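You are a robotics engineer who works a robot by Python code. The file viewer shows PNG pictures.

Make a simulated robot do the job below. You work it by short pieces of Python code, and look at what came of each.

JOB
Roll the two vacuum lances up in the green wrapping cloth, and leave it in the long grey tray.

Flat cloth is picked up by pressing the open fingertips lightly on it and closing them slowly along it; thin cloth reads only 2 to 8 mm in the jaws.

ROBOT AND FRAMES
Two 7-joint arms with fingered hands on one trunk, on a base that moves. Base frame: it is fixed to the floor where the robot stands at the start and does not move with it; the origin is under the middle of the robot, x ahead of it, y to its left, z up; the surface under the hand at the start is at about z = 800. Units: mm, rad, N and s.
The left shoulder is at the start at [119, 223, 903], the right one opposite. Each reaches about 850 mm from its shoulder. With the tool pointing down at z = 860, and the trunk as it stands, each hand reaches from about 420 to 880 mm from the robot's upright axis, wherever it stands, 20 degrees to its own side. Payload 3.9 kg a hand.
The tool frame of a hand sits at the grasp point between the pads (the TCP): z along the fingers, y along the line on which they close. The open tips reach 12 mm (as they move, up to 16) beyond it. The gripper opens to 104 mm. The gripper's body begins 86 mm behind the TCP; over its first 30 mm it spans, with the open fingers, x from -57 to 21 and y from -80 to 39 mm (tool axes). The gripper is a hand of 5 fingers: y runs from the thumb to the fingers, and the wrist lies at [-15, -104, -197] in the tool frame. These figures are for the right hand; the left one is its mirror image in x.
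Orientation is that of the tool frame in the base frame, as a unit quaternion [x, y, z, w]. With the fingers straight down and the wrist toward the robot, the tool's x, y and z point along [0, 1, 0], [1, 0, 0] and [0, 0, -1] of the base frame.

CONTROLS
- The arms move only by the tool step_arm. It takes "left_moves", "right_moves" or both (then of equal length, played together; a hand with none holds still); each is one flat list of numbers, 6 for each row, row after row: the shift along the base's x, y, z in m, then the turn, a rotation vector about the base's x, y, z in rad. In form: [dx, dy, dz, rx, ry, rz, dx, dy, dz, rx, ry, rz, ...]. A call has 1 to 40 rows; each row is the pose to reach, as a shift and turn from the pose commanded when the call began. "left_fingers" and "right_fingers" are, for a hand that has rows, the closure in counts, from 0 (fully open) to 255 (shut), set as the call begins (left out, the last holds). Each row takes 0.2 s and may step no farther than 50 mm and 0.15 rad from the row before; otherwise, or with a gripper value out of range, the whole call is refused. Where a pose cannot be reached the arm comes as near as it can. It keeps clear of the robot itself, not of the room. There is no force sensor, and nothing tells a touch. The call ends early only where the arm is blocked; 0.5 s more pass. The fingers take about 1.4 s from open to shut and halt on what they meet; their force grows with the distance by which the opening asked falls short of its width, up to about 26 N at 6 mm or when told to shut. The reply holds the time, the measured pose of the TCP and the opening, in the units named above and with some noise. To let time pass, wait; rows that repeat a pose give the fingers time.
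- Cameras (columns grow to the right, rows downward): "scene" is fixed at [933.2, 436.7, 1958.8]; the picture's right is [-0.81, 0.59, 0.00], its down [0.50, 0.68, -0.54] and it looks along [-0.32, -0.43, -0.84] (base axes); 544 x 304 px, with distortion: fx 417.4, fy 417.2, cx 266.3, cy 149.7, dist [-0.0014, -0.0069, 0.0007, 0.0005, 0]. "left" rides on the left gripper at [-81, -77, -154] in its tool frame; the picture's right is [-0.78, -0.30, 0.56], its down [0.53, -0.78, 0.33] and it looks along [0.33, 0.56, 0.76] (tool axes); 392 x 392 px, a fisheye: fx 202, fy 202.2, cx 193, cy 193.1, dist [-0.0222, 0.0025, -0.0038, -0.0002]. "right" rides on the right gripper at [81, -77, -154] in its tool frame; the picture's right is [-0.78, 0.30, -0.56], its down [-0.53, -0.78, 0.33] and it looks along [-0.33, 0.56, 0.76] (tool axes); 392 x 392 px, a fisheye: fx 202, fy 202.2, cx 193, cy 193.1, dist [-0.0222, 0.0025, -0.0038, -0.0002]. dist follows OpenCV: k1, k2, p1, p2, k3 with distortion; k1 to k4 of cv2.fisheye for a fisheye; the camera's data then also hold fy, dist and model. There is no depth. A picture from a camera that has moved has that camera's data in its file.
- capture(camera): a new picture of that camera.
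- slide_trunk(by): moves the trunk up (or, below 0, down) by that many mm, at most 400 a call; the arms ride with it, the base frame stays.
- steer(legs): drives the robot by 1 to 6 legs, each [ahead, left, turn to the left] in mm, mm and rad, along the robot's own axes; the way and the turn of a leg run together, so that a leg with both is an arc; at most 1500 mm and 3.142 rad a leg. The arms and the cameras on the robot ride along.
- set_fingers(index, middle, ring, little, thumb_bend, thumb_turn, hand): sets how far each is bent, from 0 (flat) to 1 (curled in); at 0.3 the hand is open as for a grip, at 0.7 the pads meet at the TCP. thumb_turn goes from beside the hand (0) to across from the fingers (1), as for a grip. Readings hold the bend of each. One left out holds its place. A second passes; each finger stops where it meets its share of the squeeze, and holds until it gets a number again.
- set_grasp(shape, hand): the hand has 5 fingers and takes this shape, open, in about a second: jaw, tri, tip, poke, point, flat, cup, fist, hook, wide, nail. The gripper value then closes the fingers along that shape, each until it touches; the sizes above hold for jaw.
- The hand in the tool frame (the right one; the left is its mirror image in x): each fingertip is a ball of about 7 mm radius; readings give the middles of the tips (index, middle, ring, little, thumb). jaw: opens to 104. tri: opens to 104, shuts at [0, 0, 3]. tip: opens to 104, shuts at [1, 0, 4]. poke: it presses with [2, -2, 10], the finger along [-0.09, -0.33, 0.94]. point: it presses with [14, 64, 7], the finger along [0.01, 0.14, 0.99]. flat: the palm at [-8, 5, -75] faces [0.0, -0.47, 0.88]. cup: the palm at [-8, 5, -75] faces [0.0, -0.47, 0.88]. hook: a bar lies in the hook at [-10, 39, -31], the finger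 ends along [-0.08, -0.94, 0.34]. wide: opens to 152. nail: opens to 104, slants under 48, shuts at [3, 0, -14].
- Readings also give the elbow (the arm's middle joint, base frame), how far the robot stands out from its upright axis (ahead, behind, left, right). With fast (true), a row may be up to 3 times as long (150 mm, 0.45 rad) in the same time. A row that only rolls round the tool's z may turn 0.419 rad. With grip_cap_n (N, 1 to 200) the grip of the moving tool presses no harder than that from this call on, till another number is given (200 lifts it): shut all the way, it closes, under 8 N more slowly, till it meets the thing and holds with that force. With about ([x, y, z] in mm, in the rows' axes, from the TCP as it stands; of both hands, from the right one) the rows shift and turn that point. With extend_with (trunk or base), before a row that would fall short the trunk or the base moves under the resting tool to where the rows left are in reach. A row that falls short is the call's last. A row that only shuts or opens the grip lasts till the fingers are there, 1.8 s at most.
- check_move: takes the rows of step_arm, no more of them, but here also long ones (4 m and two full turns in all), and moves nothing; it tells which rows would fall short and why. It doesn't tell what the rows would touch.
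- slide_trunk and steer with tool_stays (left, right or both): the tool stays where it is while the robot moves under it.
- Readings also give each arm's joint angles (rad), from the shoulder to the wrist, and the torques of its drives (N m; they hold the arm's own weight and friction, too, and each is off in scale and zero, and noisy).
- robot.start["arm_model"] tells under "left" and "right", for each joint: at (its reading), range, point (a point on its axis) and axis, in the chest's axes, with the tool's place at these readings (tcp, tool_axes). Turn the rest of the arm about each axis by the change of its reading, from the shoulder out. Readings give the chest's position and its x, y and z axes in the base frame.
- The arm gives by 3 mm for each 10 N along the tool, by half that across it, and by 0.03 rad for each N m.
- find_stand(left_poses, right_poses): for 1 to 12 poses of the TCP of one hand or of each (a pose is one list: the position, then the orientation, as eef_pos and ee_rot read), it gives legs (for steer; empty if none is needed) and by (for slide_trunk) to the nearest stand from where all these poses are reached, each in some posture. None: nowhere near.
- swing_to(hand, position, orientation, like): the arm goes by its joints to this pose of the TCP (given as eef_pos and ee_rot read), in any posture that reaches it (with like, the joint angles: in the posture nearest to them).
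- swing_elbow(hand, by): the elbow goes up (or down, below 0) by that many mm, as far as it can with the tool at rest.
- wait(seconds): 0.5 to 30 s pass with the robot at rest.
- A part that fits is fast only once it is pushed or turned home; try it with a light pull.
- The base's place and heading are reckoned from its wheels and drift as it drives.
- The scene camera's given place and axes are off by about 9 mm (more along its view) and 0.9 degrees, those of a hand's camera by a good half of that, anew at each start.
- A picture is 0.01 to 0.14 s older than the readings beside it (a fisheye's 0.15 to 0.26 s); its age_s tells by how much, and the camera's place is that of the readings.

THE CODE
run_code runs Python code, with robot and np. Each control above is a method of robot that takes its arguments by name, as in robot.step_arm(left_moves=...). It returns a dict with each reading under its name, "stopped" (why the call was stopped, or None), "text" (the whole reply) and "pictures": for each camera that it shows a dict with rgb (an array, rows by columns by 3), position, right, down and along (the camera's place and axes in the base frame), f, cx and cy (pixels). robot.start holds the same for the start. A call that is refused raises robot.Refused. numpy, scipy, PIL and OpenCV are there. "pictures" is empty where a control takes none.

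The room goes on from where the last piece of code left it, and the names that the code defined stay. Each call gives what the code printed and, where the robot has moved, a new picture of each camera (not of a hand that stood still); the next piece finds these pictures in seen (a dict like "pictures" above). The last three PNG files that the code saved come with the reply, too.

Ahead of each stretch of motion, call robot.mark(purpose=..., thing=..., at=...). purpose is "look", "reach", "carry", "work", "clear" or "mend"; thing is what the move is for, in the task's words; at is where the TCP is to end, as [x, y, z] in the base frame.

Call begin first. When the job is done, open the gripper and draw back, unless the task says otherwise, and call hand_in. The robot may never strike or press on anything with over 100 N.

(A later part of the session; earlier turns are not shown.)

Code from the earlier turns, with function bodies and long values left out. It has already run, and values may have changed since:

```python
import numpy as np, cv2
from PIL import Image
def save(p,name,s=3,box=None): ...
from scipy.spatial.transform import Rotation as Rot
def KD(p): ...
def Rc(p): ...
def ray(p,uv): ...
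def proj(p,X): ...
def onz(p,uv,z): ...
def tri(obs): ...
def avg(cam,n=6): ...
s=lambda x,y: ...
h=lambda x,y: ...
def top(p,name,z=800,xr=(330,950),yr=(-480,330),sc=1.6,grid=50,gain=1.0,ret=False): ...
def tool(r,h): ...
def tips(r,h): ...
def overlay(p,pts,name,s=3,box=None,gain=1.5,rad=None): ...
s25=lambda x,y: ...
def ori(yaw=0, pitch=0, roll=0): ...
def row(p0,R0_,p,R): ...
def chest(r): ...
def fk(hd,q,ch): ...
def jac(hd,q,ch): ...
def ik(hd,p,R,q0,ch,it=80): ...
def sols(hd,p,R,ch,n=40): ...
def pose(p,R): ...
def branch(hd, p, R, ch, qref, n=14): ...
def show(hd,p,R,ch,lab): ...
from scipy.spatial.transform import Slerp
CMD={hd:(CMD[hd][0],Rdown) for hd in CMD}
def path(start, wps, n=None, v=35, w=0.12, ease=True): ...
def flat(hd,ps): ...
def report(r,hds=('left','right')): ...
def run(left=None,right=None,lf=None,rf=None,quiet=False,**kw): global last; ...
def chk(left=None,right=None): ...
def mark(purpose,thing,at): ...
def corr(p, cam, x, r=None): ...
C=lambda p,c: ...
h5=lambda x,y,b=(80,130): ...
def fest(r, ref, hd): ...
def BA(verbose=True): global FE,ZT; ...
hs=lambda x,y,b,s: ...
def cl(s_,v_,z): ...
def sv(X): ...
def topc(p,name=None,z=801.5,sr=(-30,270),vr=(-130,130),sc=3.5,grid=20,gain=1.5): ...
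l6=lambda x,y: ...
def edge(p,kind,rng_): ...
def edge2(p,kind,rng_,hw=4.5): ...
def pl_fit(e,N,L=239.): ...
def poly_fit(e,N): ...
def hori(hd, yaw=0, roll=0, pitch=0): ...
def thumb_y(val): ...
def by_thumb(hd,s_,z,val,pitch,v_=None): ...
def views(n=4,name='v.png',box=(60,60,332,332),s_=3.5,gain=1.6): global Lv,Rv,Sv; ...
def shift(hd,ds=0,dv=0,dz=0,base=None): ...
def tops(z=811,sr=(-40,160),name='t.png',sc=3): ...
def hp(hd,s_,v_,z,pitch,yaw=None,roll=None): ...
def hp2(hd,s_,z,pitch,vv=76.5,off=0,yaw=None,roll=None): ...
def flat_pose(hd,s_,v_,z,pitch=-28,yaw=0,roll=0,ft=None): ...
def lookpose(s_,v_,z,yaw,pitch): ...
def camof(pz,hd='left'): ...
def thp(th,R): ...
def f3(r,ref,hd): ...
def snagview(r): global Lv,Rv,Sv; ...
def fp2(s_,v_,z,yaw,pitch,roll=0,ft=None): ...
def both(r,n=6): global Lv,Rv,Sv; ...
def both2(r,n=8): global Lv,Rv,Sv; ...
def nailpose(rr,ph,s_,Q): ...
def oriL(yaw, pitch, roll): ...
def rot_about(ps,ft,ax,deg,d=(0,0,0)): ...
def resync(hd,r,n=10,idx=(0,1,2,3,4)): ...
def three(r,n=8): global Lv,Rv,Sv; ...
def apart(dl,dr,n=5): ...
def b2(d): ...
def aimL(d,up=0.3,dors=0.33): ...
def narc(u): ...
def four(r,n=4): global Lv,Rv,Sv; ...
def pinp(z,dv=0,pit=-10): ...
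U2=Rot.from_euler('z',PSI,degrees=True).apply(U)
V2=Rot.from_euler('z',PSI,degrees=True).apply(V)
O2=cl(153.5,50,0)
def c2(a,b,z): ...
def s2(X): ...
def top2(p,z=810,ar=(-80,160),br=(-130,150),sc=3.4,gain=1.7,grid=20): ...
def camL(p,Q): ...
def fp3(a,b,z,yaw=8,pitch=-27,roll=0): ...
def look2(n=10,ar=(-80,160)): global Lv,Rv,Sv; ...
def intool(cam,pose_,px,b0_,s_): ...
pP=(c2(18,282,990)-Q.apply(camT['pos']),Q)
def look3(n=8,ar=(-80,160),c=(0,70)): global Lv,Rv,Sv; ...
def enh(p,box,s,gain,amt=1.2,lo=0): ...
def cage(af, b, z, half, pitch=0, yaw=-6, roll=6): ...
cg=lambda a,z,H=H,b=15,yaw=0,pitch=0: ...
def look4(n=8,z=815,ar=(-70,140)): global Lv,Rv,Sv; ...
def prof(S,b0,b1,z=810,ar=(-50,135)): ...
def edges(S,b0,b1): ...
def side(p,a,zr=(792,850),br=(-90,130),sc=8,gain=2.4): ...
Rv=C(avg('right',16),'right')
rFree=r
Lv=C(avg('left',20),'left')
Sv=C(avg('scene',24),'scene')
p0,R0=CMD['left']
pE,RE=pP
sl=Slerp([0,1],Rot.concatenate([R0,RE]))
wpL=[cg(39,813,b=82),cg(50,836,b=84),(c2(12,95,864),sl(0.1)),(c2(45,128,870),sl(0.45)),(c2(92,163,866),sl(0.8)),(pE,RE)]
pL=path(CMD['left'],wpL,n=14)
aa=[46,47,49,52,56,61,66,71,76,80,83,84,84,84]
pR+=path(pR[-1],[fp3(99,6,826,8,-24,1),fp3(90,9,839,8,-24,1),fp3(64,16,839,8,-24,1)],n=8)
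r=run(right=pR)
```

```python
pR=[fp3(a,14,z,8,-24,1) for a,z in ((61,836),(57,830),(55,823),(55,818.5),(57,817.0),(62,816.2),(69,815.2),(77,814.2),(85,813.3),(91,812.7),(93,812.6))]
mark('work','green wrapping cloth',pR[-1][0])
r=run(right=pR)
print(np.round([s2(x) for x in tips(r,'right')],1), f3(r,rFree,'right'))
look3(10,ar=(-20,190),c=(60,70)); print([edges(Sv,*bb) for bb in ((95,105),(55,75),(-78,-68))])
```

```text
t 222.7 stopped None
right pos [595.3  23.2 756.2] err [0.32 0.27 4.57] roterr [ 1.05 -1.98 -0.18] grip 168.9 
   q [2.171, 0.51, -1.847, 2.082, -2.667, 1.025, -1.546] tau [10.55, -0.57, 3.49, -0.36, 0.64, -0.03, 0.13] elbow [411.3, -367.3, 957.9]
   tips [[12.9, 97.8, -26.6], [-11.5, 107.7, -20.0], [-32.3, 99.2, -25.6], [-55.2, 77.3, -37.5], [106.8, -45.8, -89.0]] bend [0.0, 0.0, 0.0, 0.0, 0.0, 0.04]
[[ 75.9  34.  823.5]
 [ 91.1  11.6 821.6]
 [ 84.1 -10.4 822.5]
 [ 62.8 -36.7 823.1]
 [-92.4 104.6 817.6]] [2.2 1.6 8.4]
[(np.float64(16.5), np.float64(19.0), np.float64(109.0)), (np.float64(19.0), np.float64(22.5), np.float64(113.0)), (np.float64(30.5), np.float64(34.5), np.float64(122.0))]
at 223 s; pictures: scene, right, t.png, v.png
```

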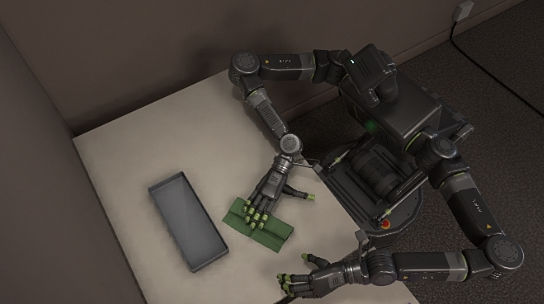

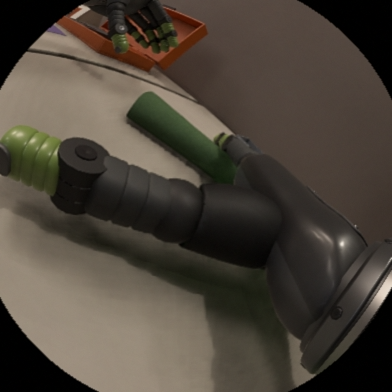

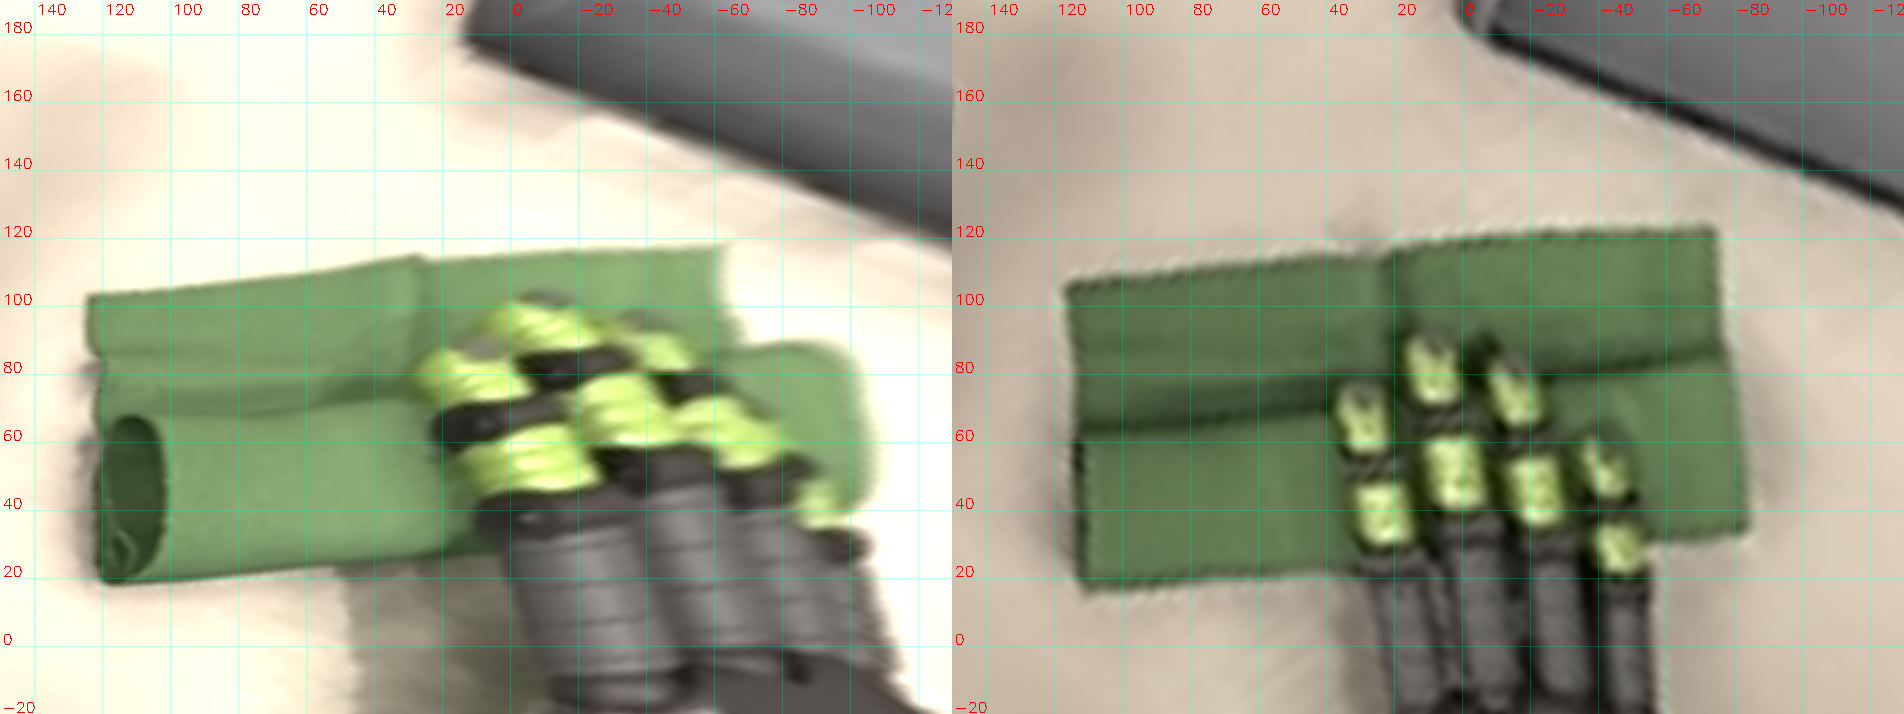

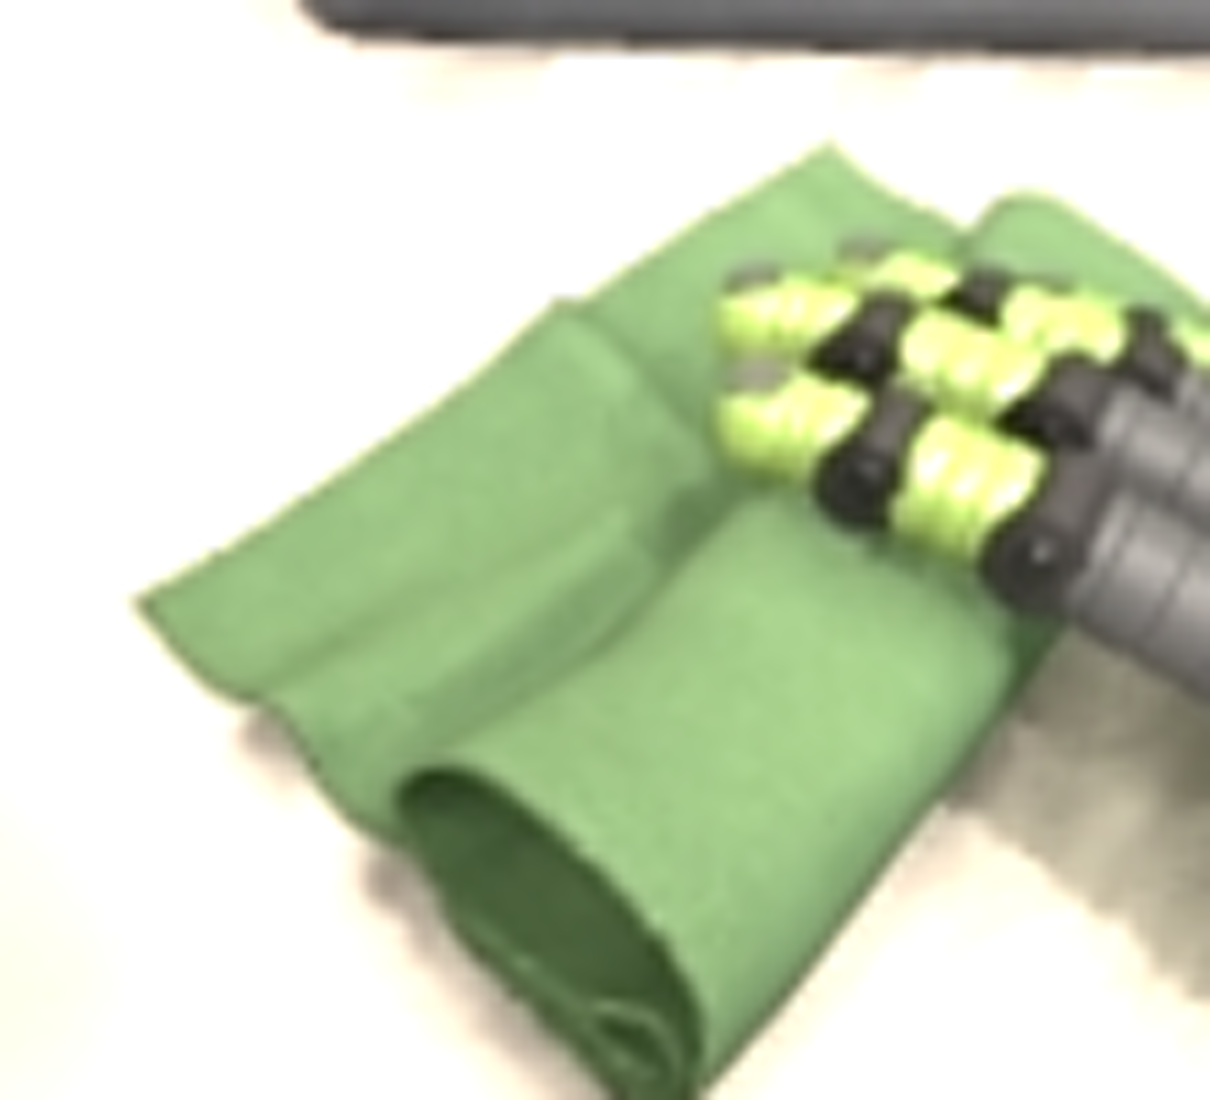

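```python
pR=[fp3(a,14,z,8,-24,1) for a,z in ((96,812.9),(102,812.9),(110,812.5),(118,812.0),(126,811.5),(131,811.3),(133,811.2))]
mark('work','green wrapping cloth',pR[-1][0])
r=run(right=pR)
print(np.round([s2(x) for x in tips(r,'right')],1), f3(r,rFree,'right'))
look3(10,ar=(-10,200),c=(75,70)); print([edges(Sv,*bb) for bb in ((95,105),(55,75),(-72,-62))])
```

```text
t 225.1 stopped None
right pos [634.8  37.  755.4] err [1.73 1.83 5.17] roterr [ 0.71 -2.06 -0.09] grip 168.1 
   q [2.159, 0.452, -1.843, 1.922, -2.635, 0.934, -1.606] tau [9.29, -0.96, 2.2, -0.31, 1.23, -0.34, 0.25] elbow [419.4, -348.3, 953.7]
   tips [[11.5, 97.1, -24.7], [-11.0, 105.6, -20.3], [-31.9, 98.3, -25.5], [-54.0, 77.3, -39.2], [106.8, -45.8, -89.0]] bend [0.0, 0.0, 0.0, 0.0, 0.0, 0.04]
[[118.2  34.3 820.5]
 [130.9  13.4 820.1]
 [125.2  -8.6 821.3]
 [103.8 -34.1 824.1]
 [-50.6 105.9 816.3]] [ 3.9  0.3 11.8]
[(np.float64(-50.0), np.float64(36.0), np.float64(109.5)), (np.float64(-50.0), np.float64(33.5), np.float64(123.5)), (np.float64(76.5), np.float64(32.0), np.float64(119.5))]
at 227 s; pictures: scene, right, t.png, v.png
```

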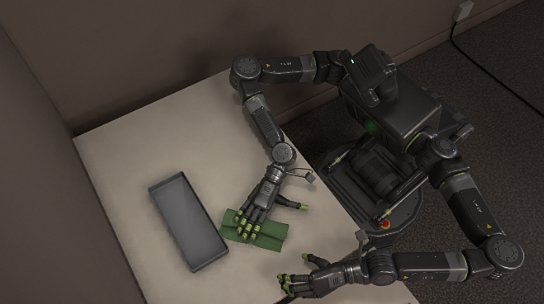

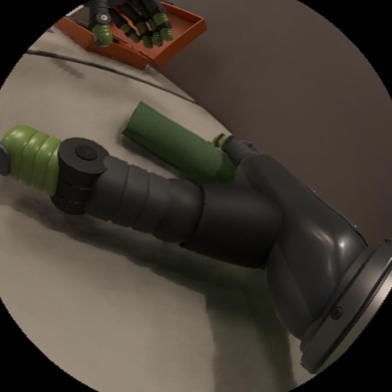

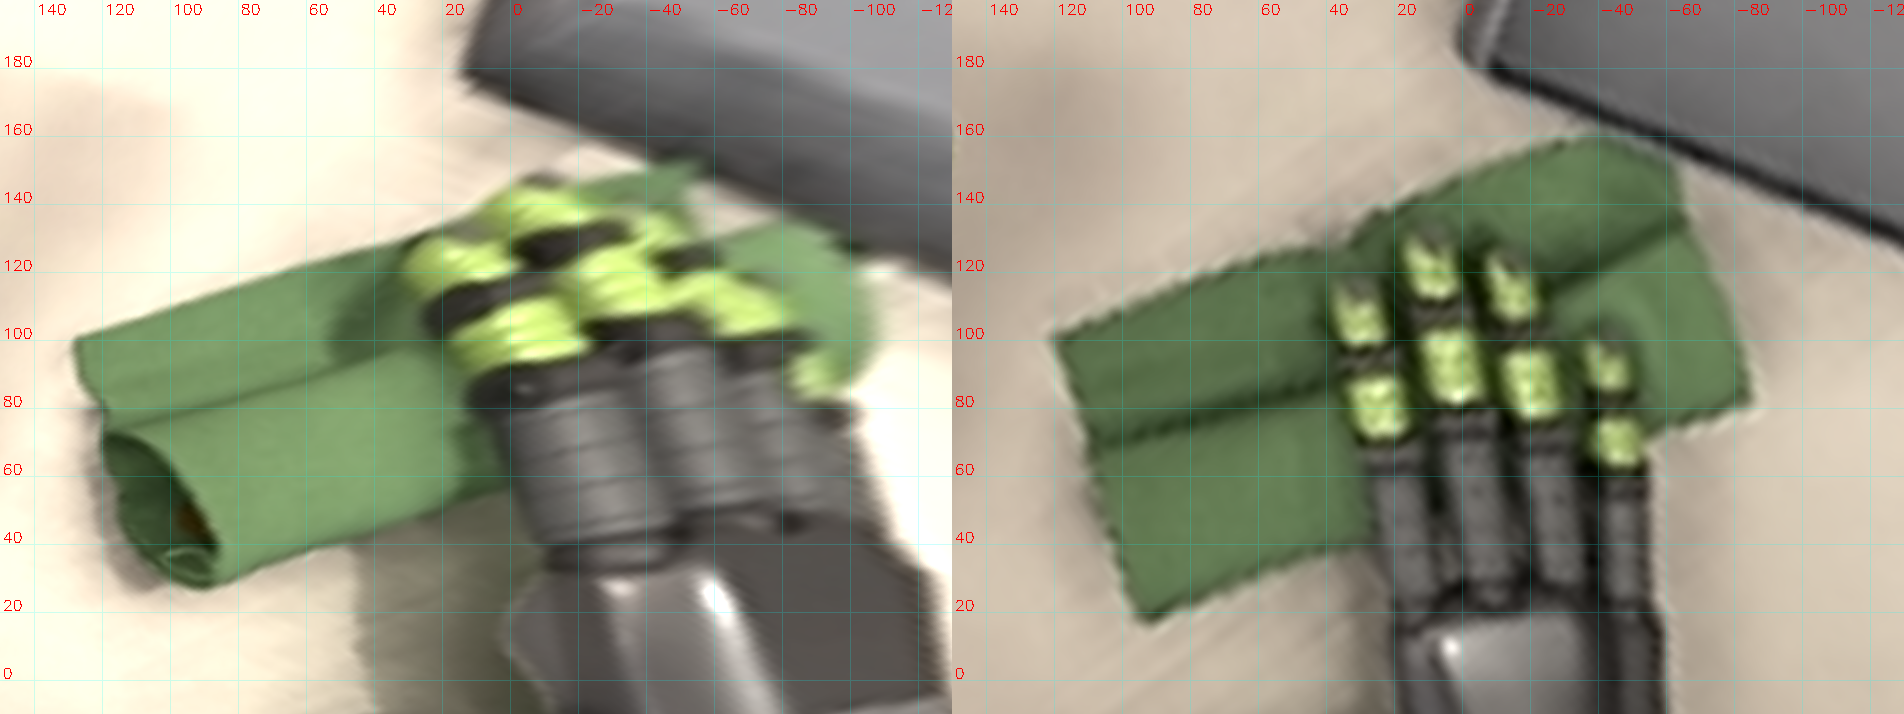

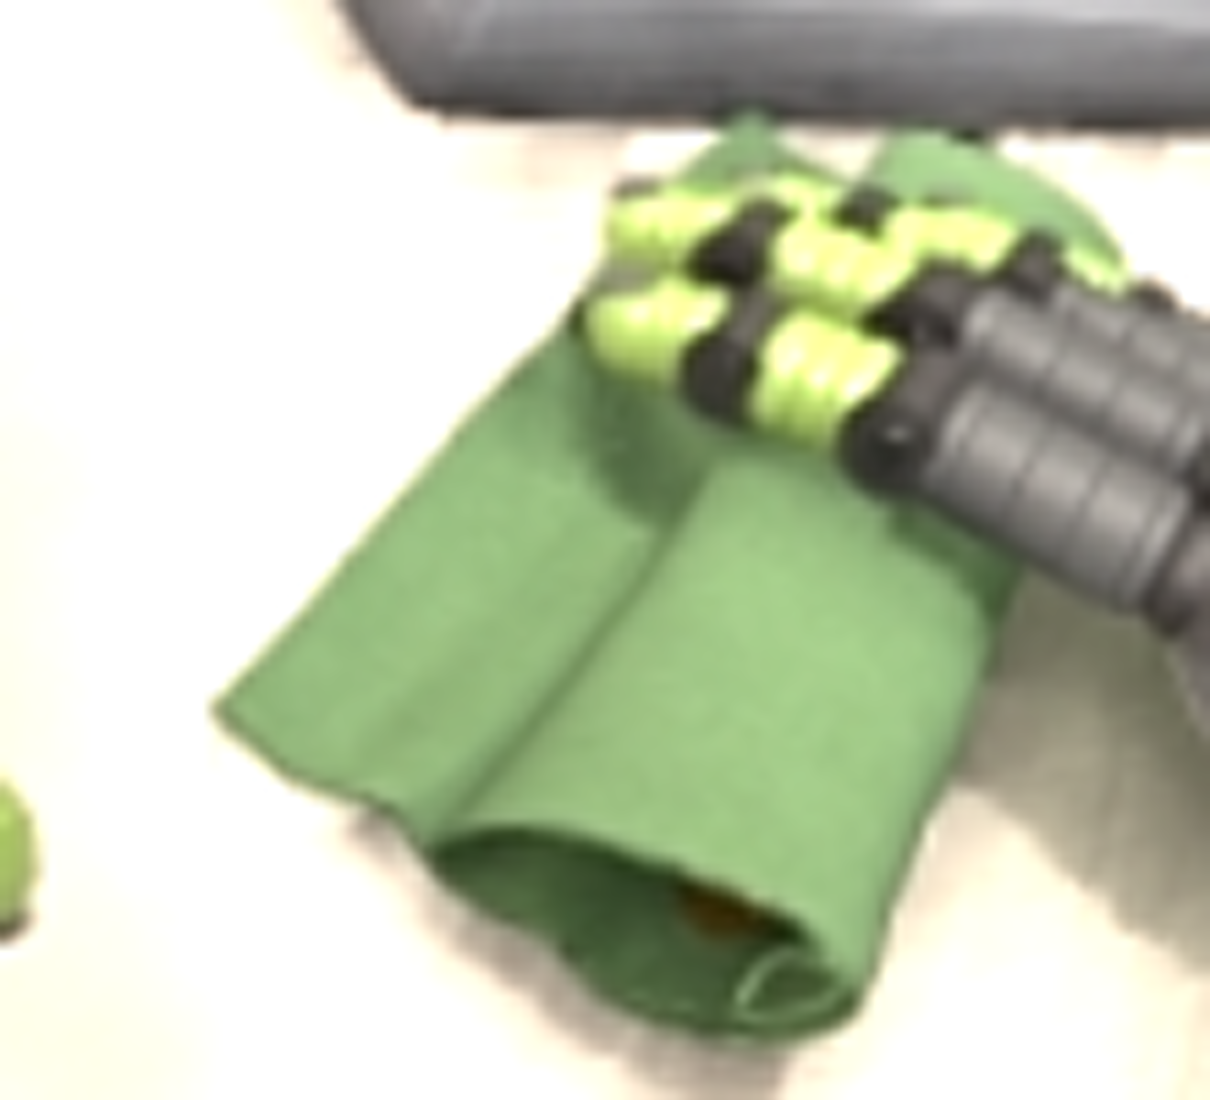

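```python
th=np.radians(20); ax=np.array([-np.sin(th),np.cos(th)]); D=70
e=np.array([133,14])+D*ax
pR=path(CMD['right'],[fp3(133,14,815.5,8,-24,1)],n=2,ease=False)
pR+=path(pR[-1],[fp3(e[0],e[1],815.5,8,-24,1)],n=10)
pP2=(pP[0]+50*V2+np.array([0,0,8.]),pP[1])
pL=path(CMD['left'],[pP2],n=7); pL+=[pL[-1]]*(len(pR)-len(pL))
print(e); t=chk(left=pL,right=pR)
t=chk(right=[fp3(e[0],e[1],838,8,-24,1),fp3(75,80,838,28,-22,1),fp3(75,80,818,28,-22,1),fp3(190,122,815,28,-22,1)])
```

```text
[109.06  79.78]
every row is in reach
left fingertips at the last pose, as now bent (base frame): [[698.0, 274.0, 890.0], [701.0, 285.0, 877.0], [702.0, 298.0, 867.0], [699.0, 320.0, 865.0], [603.0, 263.0, 851.0]]
right fingertips at the last pose, as now bent (base frame): [[655.0, 135.0, 817.0], [675.0, 119.0, 816.0], [676.0, 95.0, 815.0], [664.0, 62.0, 816.0], [472.0, 151.0, 818.0]]
every row is in reach
right fingertips at the last pose, as now bent (base frame): [[716.0, 192.0, 817.0], [740.0, 184.0, 815.0], [750.0, 162.0, 815.0], [749.0, 127.0, 817.0], [539.0, 145.0, 824.0]]
at 227 s; pictures: scene
```

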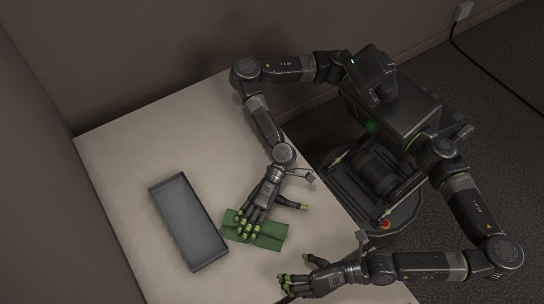

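```python
mark('mend','green wrapping cloth',pR[-1][0])
r=run(left=pL,right=pR)
print(np.round([s2(x) for x in tips(r,'right')],1), f3(r,rFree,'right'))
def look5(n=10,ar=(-20,200),br=(-50,230),c=(50,160),z=810):
    global Lv,Rv,Sv
    Lv=C(avg('left',n),'left');Rv=C(avg('right',n),'right');Sv=C(avg('scene',2*n),'scene')
    Image.fromarray(np.hstack([top2(Lv,z=z,ar=ar,br=br),top2(Sv,z=z,gain=1.4,ar=ar,br=br)])).save('t.png')
    u=proj(Lv,c2(c[0],c[1],810)[None])[0].astype(int); x0=int(np.clip(u[0]-60,0,392-120)); y0=int(np.clip(u[1]-70,0,392-110))
    Image.fromarray(overlay(Lv,None,None,9,(x0,y0,x0+120,y0+110),gain=2.1)).save('v.png')
look5()
```

```text
t 229.9 stopped None
left pos [649.1 273.  870.9] err [-1.16 -0.58  0.29] roterr [ 0.34 -0.19  0.16] grip 87.7 
   q [2.129, 1.349, -1.655, 1.838, 1.834, -0.304, 0.674] tau [9.76, -2.4, 8.87, -0.75, 0.04, 1.26, -0.18] elbow [210.0, 536.7, 915.1]
   tips [[-6.7, 50.6, 4.6], [10.8, 50.4, 4.6], [27.4, 51.5, 0.5], [41.6, 50.6, -16.7], [0.5, -52.2, 3.3]] bend [0.36, 0.36, 0.36, 0.37, 0.37, 0.98]
right pos [590.2  89.8 754.5] err [ 0.05 -0.67 -0.03] roterr [ 0.94 -0.79 -0.15] grip 168.1 
   q [2.166, 0.297, -1.817, 1.963, -2.615, 1.1, -1.503] tau [13.98, -0.25, 6.2, -0.01, -0.3, -0.31, -0.01] elbow [432.4, -301.0, 960.7]
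   tips [[11.5, 97.1, -24.7], [-11.0, 105.6, -20.3], [-32.9, 99.1, -25.4], [-50.9, 81.1, -41.7], [106.8, -45.8, -89.0]] bend [0.0, 0.0, 0.0, 0.0, 0.0, 0.04]
[[ 93.2  97.4 818.4]
 [105.9  76.6 817.4]
 [101.   53.7 818.8]
 [ 80.7  32.4 825.4]
 [-75.6 169.2 818.2]] [3.2 1.4 1.5]
at 233 s; pictures: scene, right, left, t.png, v.png
```

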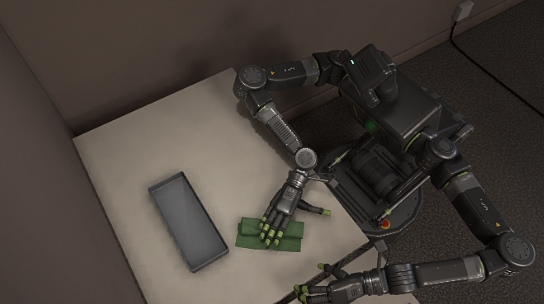

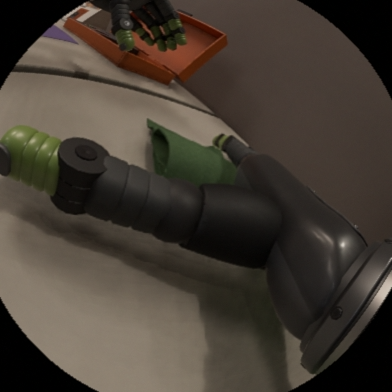

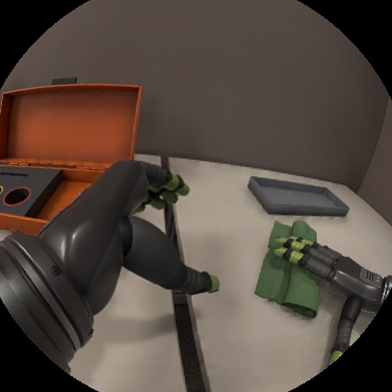

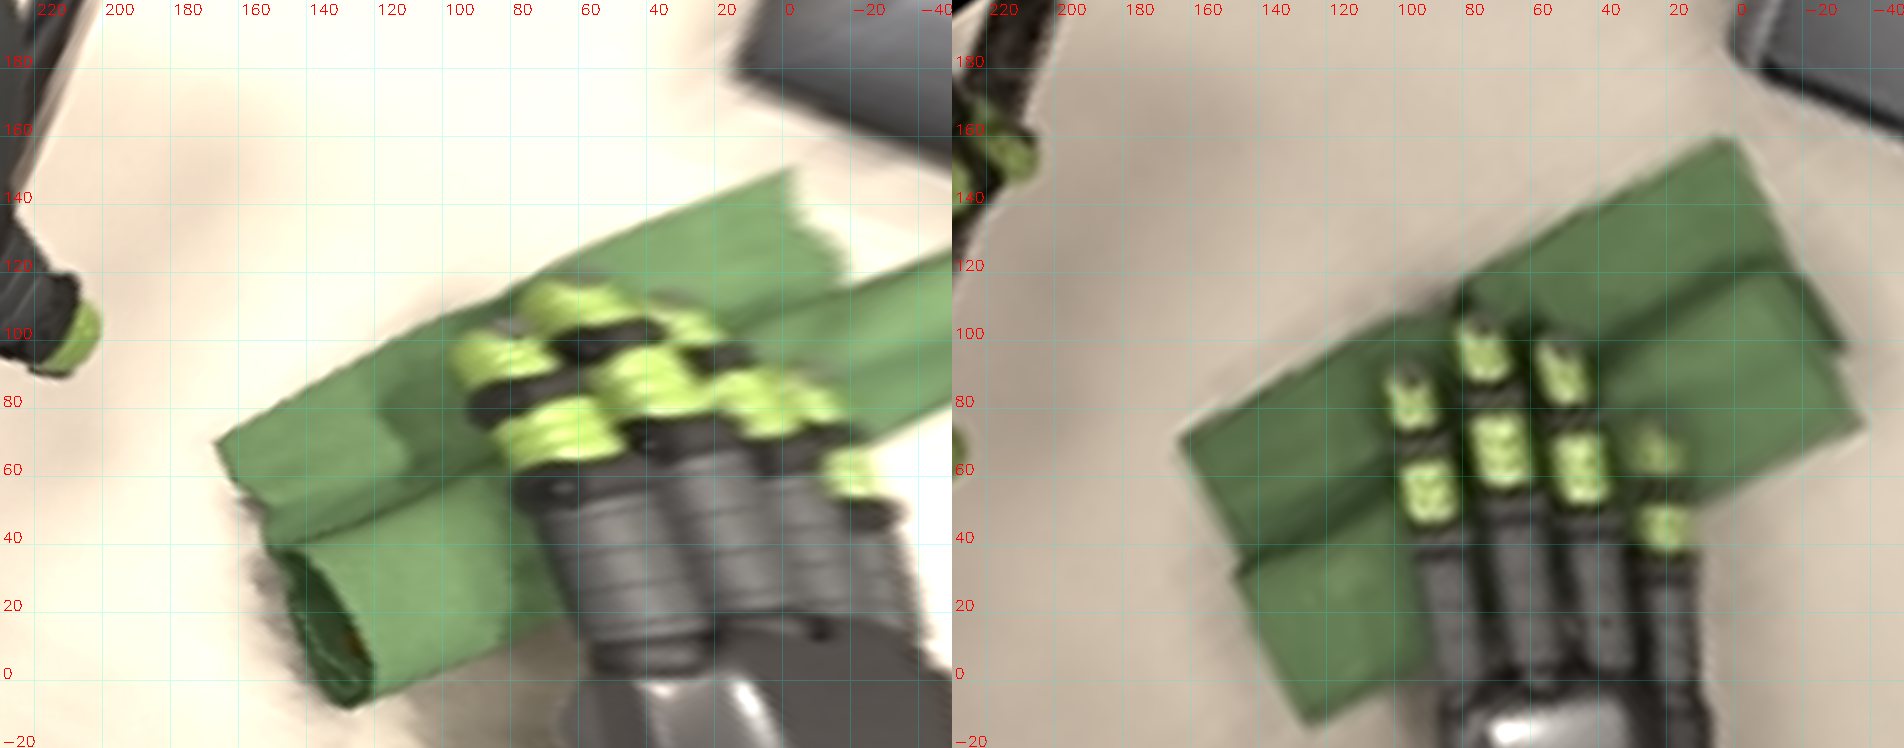

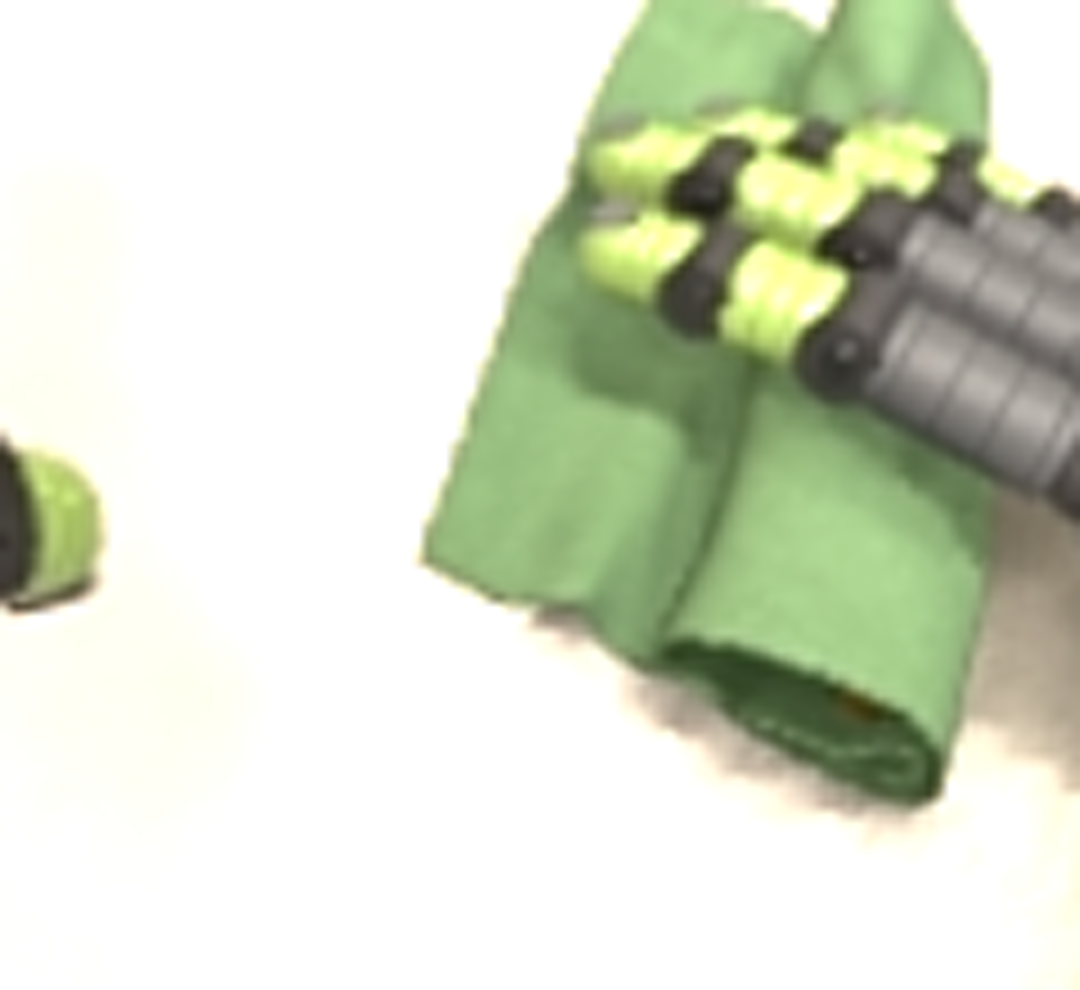

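```python
Lv=C(avg('left',16),'left');Sv=C(avg('scene',24),'scene');Rv=C(avg('right',12),'right')
Image.fromarray(enh(Lv,(250,205,360,325),9,2.0)).save('a.png')
Image.fromarray(enh(Sv,(230,195,310,260),14,1.8)).save('c.png')
Image.fromarray(enh(Rv,(135,100,265,200),9,2.6)).save('b.png')
print(r['text'][:1500])
```

```text
t: 229.9
left_eef_pos: [649.1, 273.0, 870.9]
left_ee_rot: [0.626, 0.621, -0.166, 0.441]
left_grip_width: 87.7
left_shape: jaw
left_bend: [0.36, 0.36, 0.36, 0.37, 0.37, 0.98]
left_fingertips: [[-6.7, 50.6, 4.6], [10.8, 50.4, 4.6], [27.4, 51.5, 0.5], [41.6, 50.6, -16.7], [0.5, -52.2, 3.3]]
left_joint angles: [2.129, 1.349, -1.655, 1.838, 1.834, -0.304, 0.674]
left_joint torques: [9.76, -2.4, 8.87, -0.75, 0.04, 1.26, -0.18]
left_elbow: [210.0, 536.7, 915.1]
right_eef_pos: [590.2, 89.8, 754.5]
right_ee_rot: [0.519, 0.827, 0.191, 0.105]
right_grip_width: 168.1
right_shape: fingers
right_bend: [0.0, 0.0, 0.0, 0.0, 0.0, 0.04]
right_fingertips: [[11.5, 97.1, -24.7], [-11.0, 105.6, -20.3], [-32.9, 99.1, -25.4], [-50.9, 81.1, -41.7], [106.8, -45.8, -89.0]]
right_joint angles: [2.166, 0.297, -1.817, 1.963, -2.615, 1.1, -1.503]
right_joint torques: [13.98, -0.25, 6.2, -0.01, -0.3, -0.31, -0.01]
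right_elbow: [432.4, -301.0, 960.7]
left joints allow a turn about the tool's z of: [0.0, 0.0]
right joints allow a turn about the tool's z of: [5.76, -1.92]
trunk travel left (down, up): [-55.0, 337.0]
robot x, y, heading: [3.2, -0.7, -0.004]
stands out: [714.0, 456.0, 605.0, 361.0]
chest position: [85.2, 2.8, 918.0]
chest axes: [[0.9207, -0.0006, -0.3902], [0.0, 1.0, -0.0016], [0.3902, 0.0015, 0.9207]]
at 235 s; pictures: a.png, c.png, b.png
```

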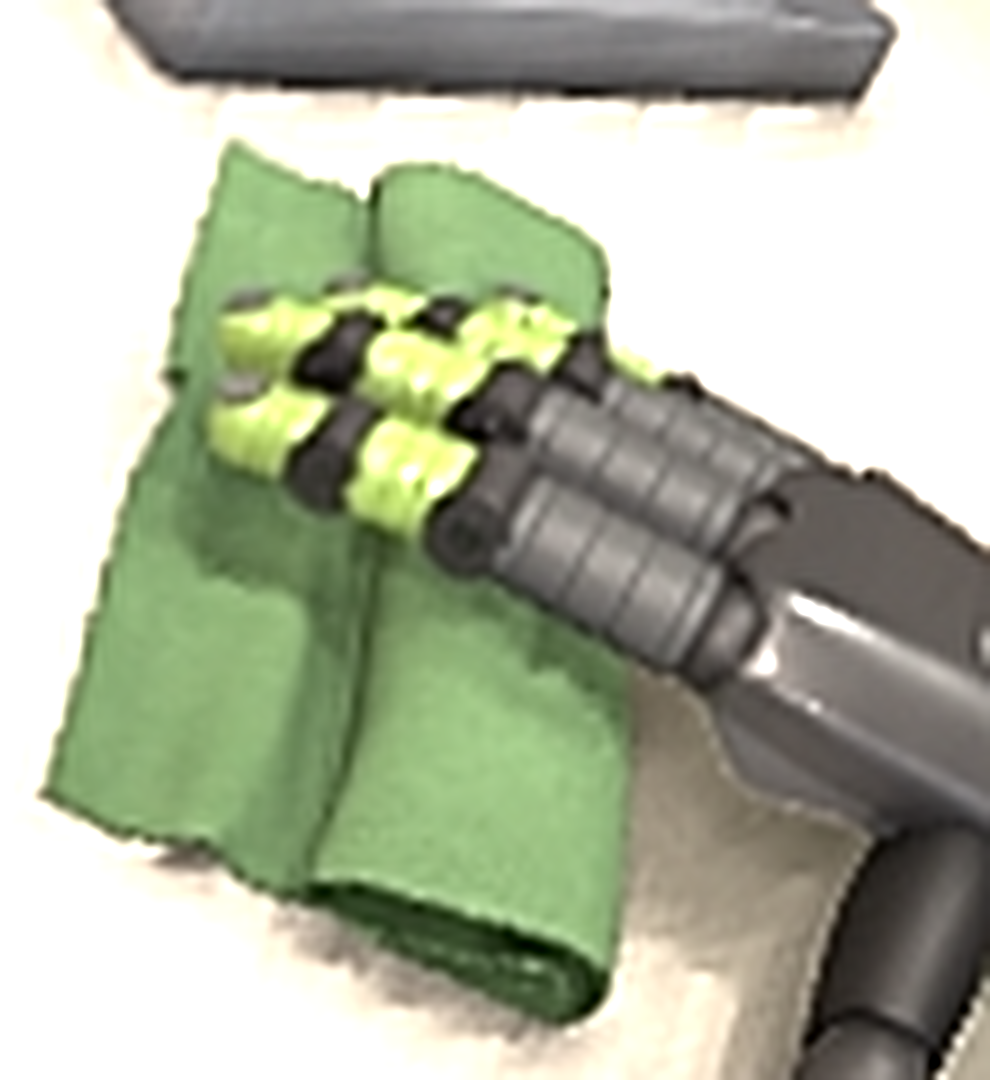

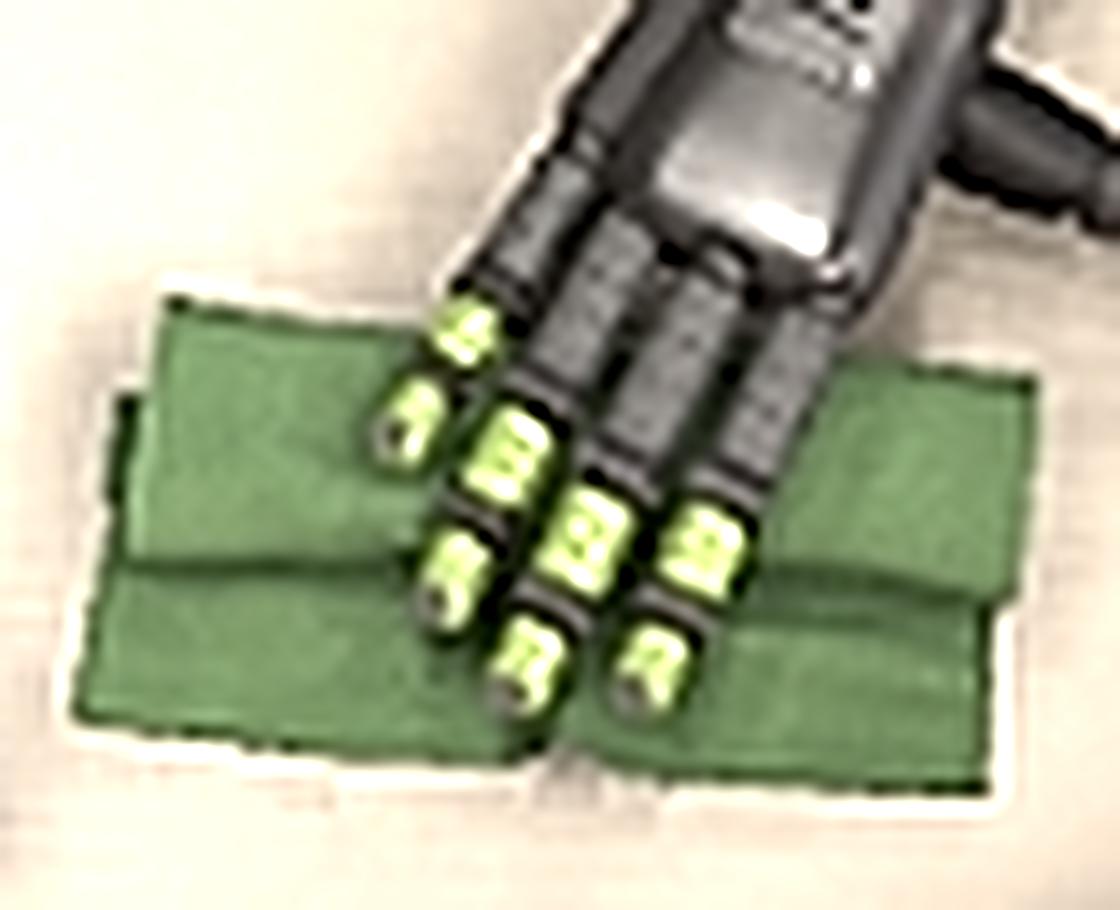

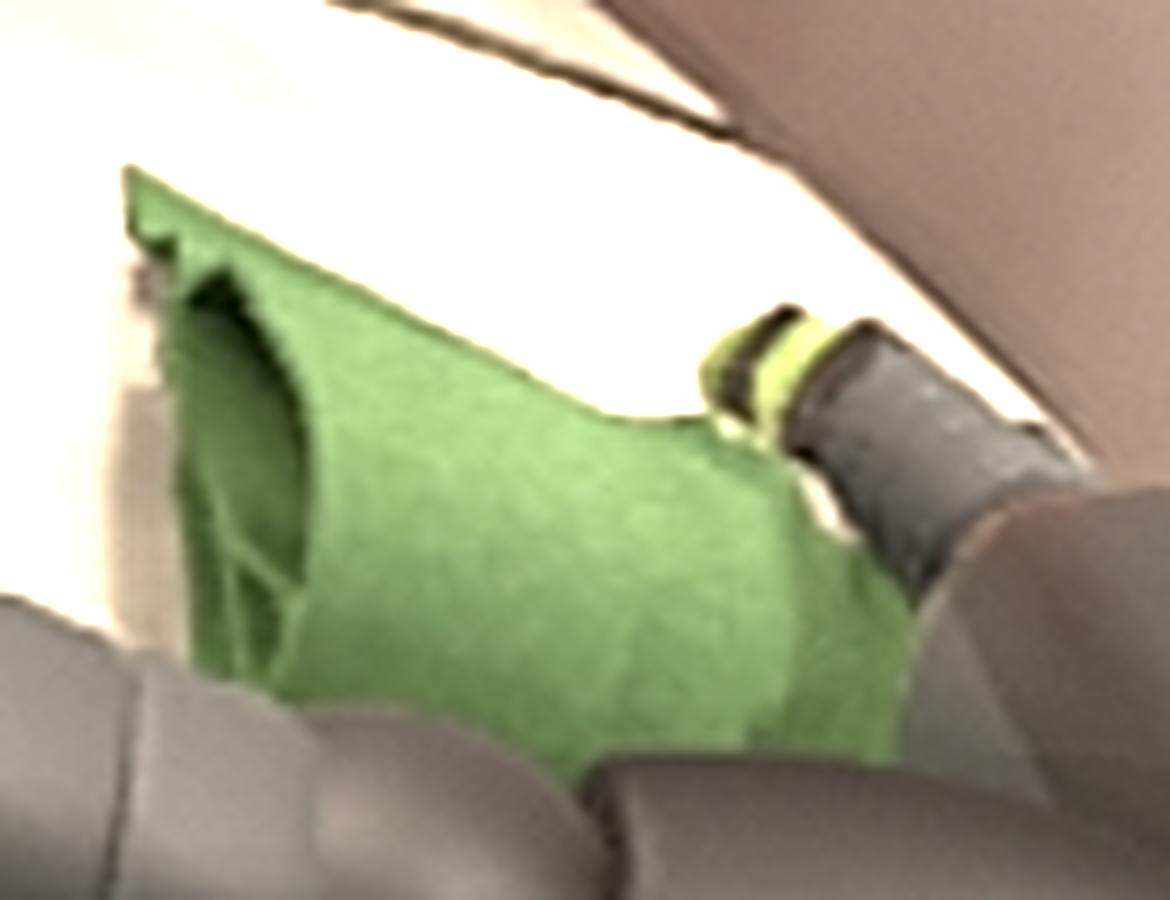

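```python
PS3=29.5; O3=np.array([54.,56.])
def ab3(a,b):
    t=np.radians(PS3); return O3+a*np.array([np.cos(t),np.sin(t)])+b*np.array([-np.sin(t),np.cos(t)])
def s3(X):
    q=s2(X); t=np.radians(PS3); d=q[:2]-O3
    return np.array([d[0]*np.cos(t)+d[1]*np.sin(t),-d[0]*np.sin(t)+d[1]*np.cos(t),q[2]])
def fp4(a,b,z,yaw=2,pitch=-20,roll=1):
    e=ab3(a,b); return fp3(e[0],e[1],z,PS3+yaw,pitch,roll)
def top3(p,z=810,ar=(-60,130),br=(-130,130),sc=3.6,gain=1.7,grid=20):
    global O2,U2,V2
    sv_=(O2,U2,V2); t=np.radians(PS3)
    o=c2(O3[0],O3[1],0); u=np.cos(t)*U2+np.sin(t)*V2; v=-np.sin(t)*U2+np.cos(t)*V2
    O2,U2,V2=o,u,v
    try: im=top2(p,z=z,ar=ar,br=br,sc=sc,gain=gain,grid=grid)
    finally: O2,U2,V2=sv_
    return im
def look6(n=10,z=810,ar=(-60,130),c=(10,70)):
    global Lv,Rv,Sv
    Lv=C(avg('left',n),'left');Rv=C(avg('right',n),'right');Sv=C(avg('scene',2*n),'scene')
    Image.fromarray(np.hstack([top3(Lv,z=z,ar=ar),top3(Sv,z=z,gain=1.4,ar=ar)])).save('t.png')
    e=ab3(*c); u=proj(Lv,c2(e[0],e[1],810)[None])[0].astype(int); x0=int(np.clip(u[0]-55,0,392-110)); y0=int(np.clip(u[1]-65,0,392-100))
    Image.fromarray(overlay(Lv,None,None,10,(x0,y0,x0+110,y0+100),gain=2.1)).save('v.png')
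e=np.array([109.06,79.78])
pR=path(CMD['right'],[fp3(e[0],e[1],828,8,-24,1),fp3(e[0]-6,e[1]-2,840,14,-23,1),fp4(25,-2,840)],n=9)
t=chk(right=pR)
t=chk(right=[fp4(25,-2,819),fp4(120,-2,814)])
mark('reach','green wrapping cloth',fp4(24,-2,819)[0])
r=run(right=pR); rR5=r
print(np.round([s3(x) for x in tips(r,'right')],1))
look6()
```

```text
every row is in reach
right fingertips at the last pose, as now bent (base frame): [[625.0, 103.0, 842.0], [649.0, 96.0, 840.0], [660.0, 75.0, 842.0], [662.0, 43.0, 848.0], [452.0, 45.0, 855.0]]
every row is in reach
right fingertips at the last pose, as now bent (base frame): [[690.0, 173.0, 816.0], [714.0, 166.0, 814.0], [725.0, 145.0, 816.0], [727.0, 113.0, 822.0], [516.0, 115.0, 829.0]]
t 237.7 stopped None
right pos [580.7  34.6 783.7] err [ 0.69  1.33 -1.78] roterr [ 1.2  -0.24 -0.25] grip 168.1 
   q [2.377, 0.571, -1.951, 1.972, -2.166, 0.48, -2.084] tau [15.23, -0.91, 7.01, -2.15, -0.31, -0.75, -0.08] elbow [387.3, -384.0, 1008.0]
   tips [[11.5, 97.1, -24.7], [-11.0, 105.6, -20.3], [-33.4, 97.8, -24.0], [-54.8, 78.3, -39.2], [106.8, -45.8, -89.0]] bend [0.0, 0.0, 0.0, 0.0, 0.0, 0.04]
[[  13.    18.1  841.9]
 [  23.3   -4.   840.3]
 [  15.6  -26.7  840.3]
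 [  -7.3  -49.2  846.9]
 [-146.9  107.3  853.1]]
at 238 s; pictures: scene, right, t.png, v.png
```

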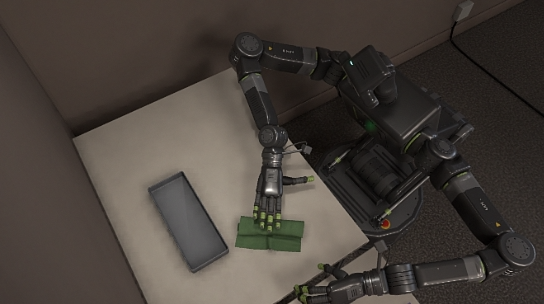

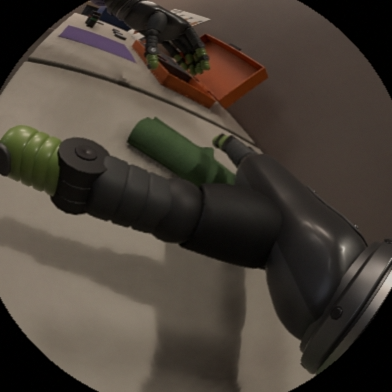

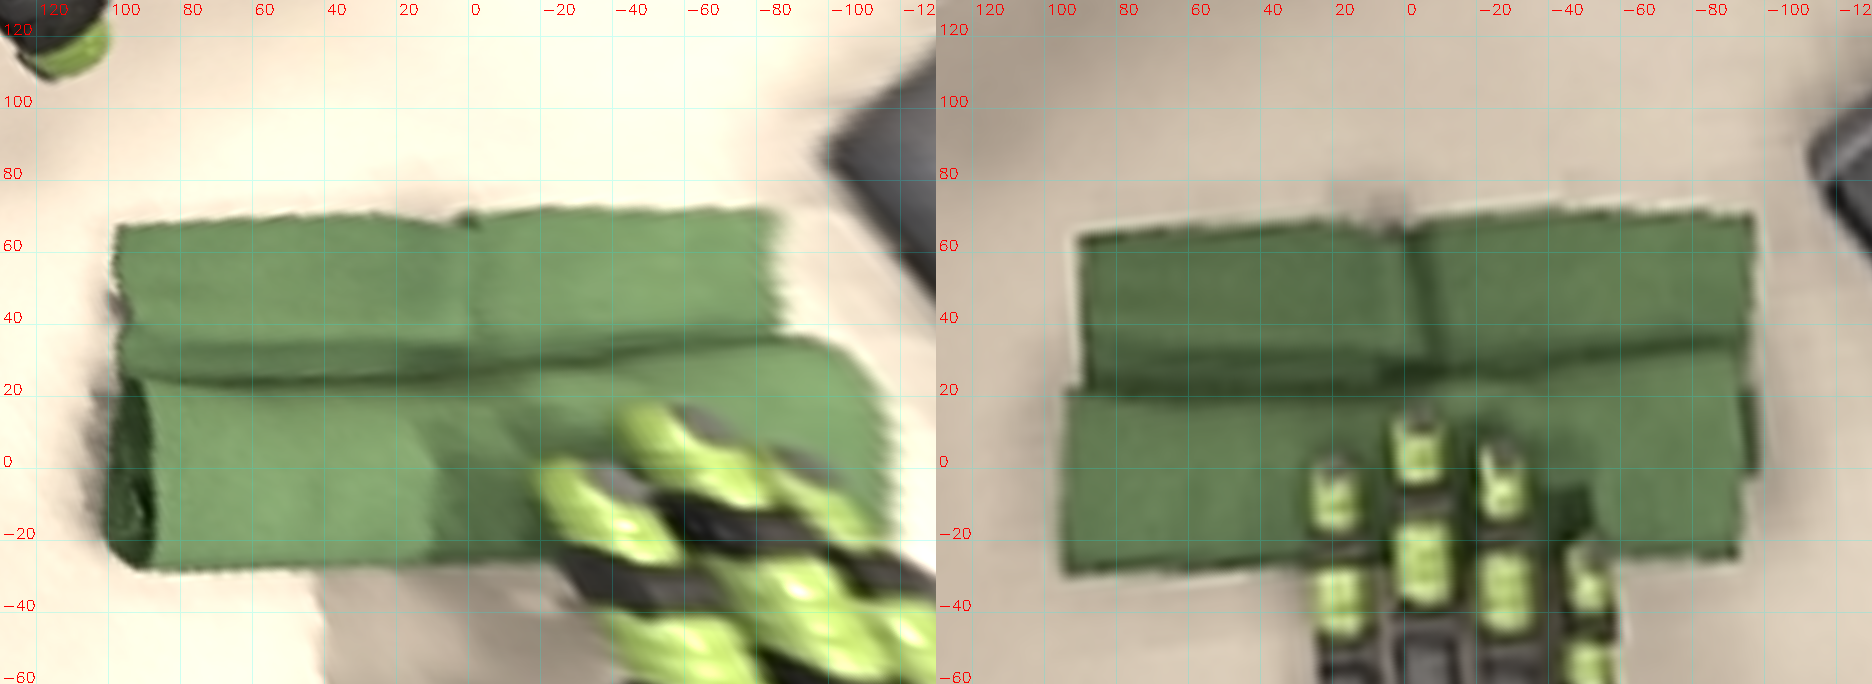

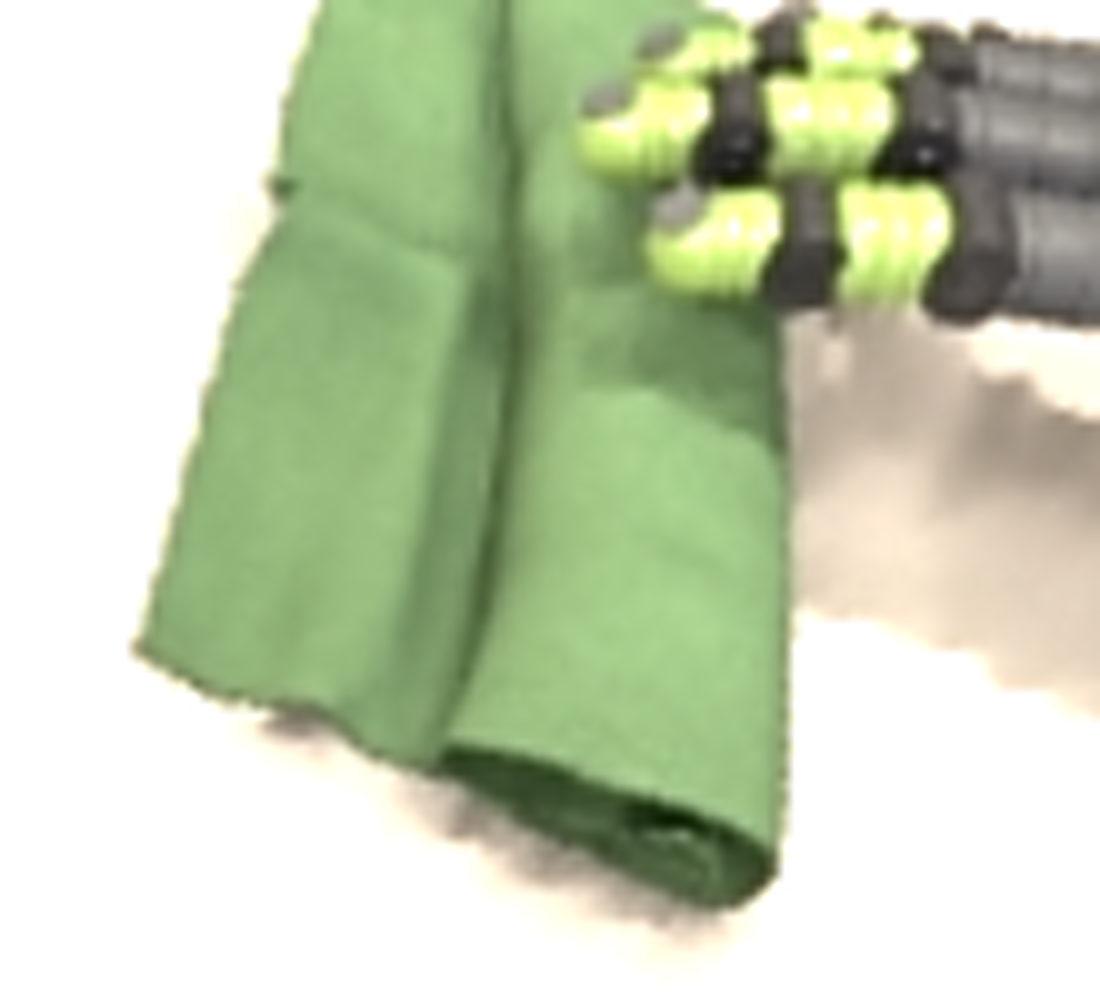

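```python
Rv=C(avg('right',16),'right');Lv=C(avg('left',16),'left');Sv=C(avg('scene',24),'scene')
Image.fromarray(enh(Rv,(120,105,260,200),10,2.6)).save('b.png')
Image.fromarray(enh(Lv,(245,205,355,325),9,2.0)).save('a.png')
Image.fromarray(enh(Sv,(230,195,310,260),14,1.8)).save('c.png')
```

```text
at 238 s; pictures: b.png, a.png, c.png
```

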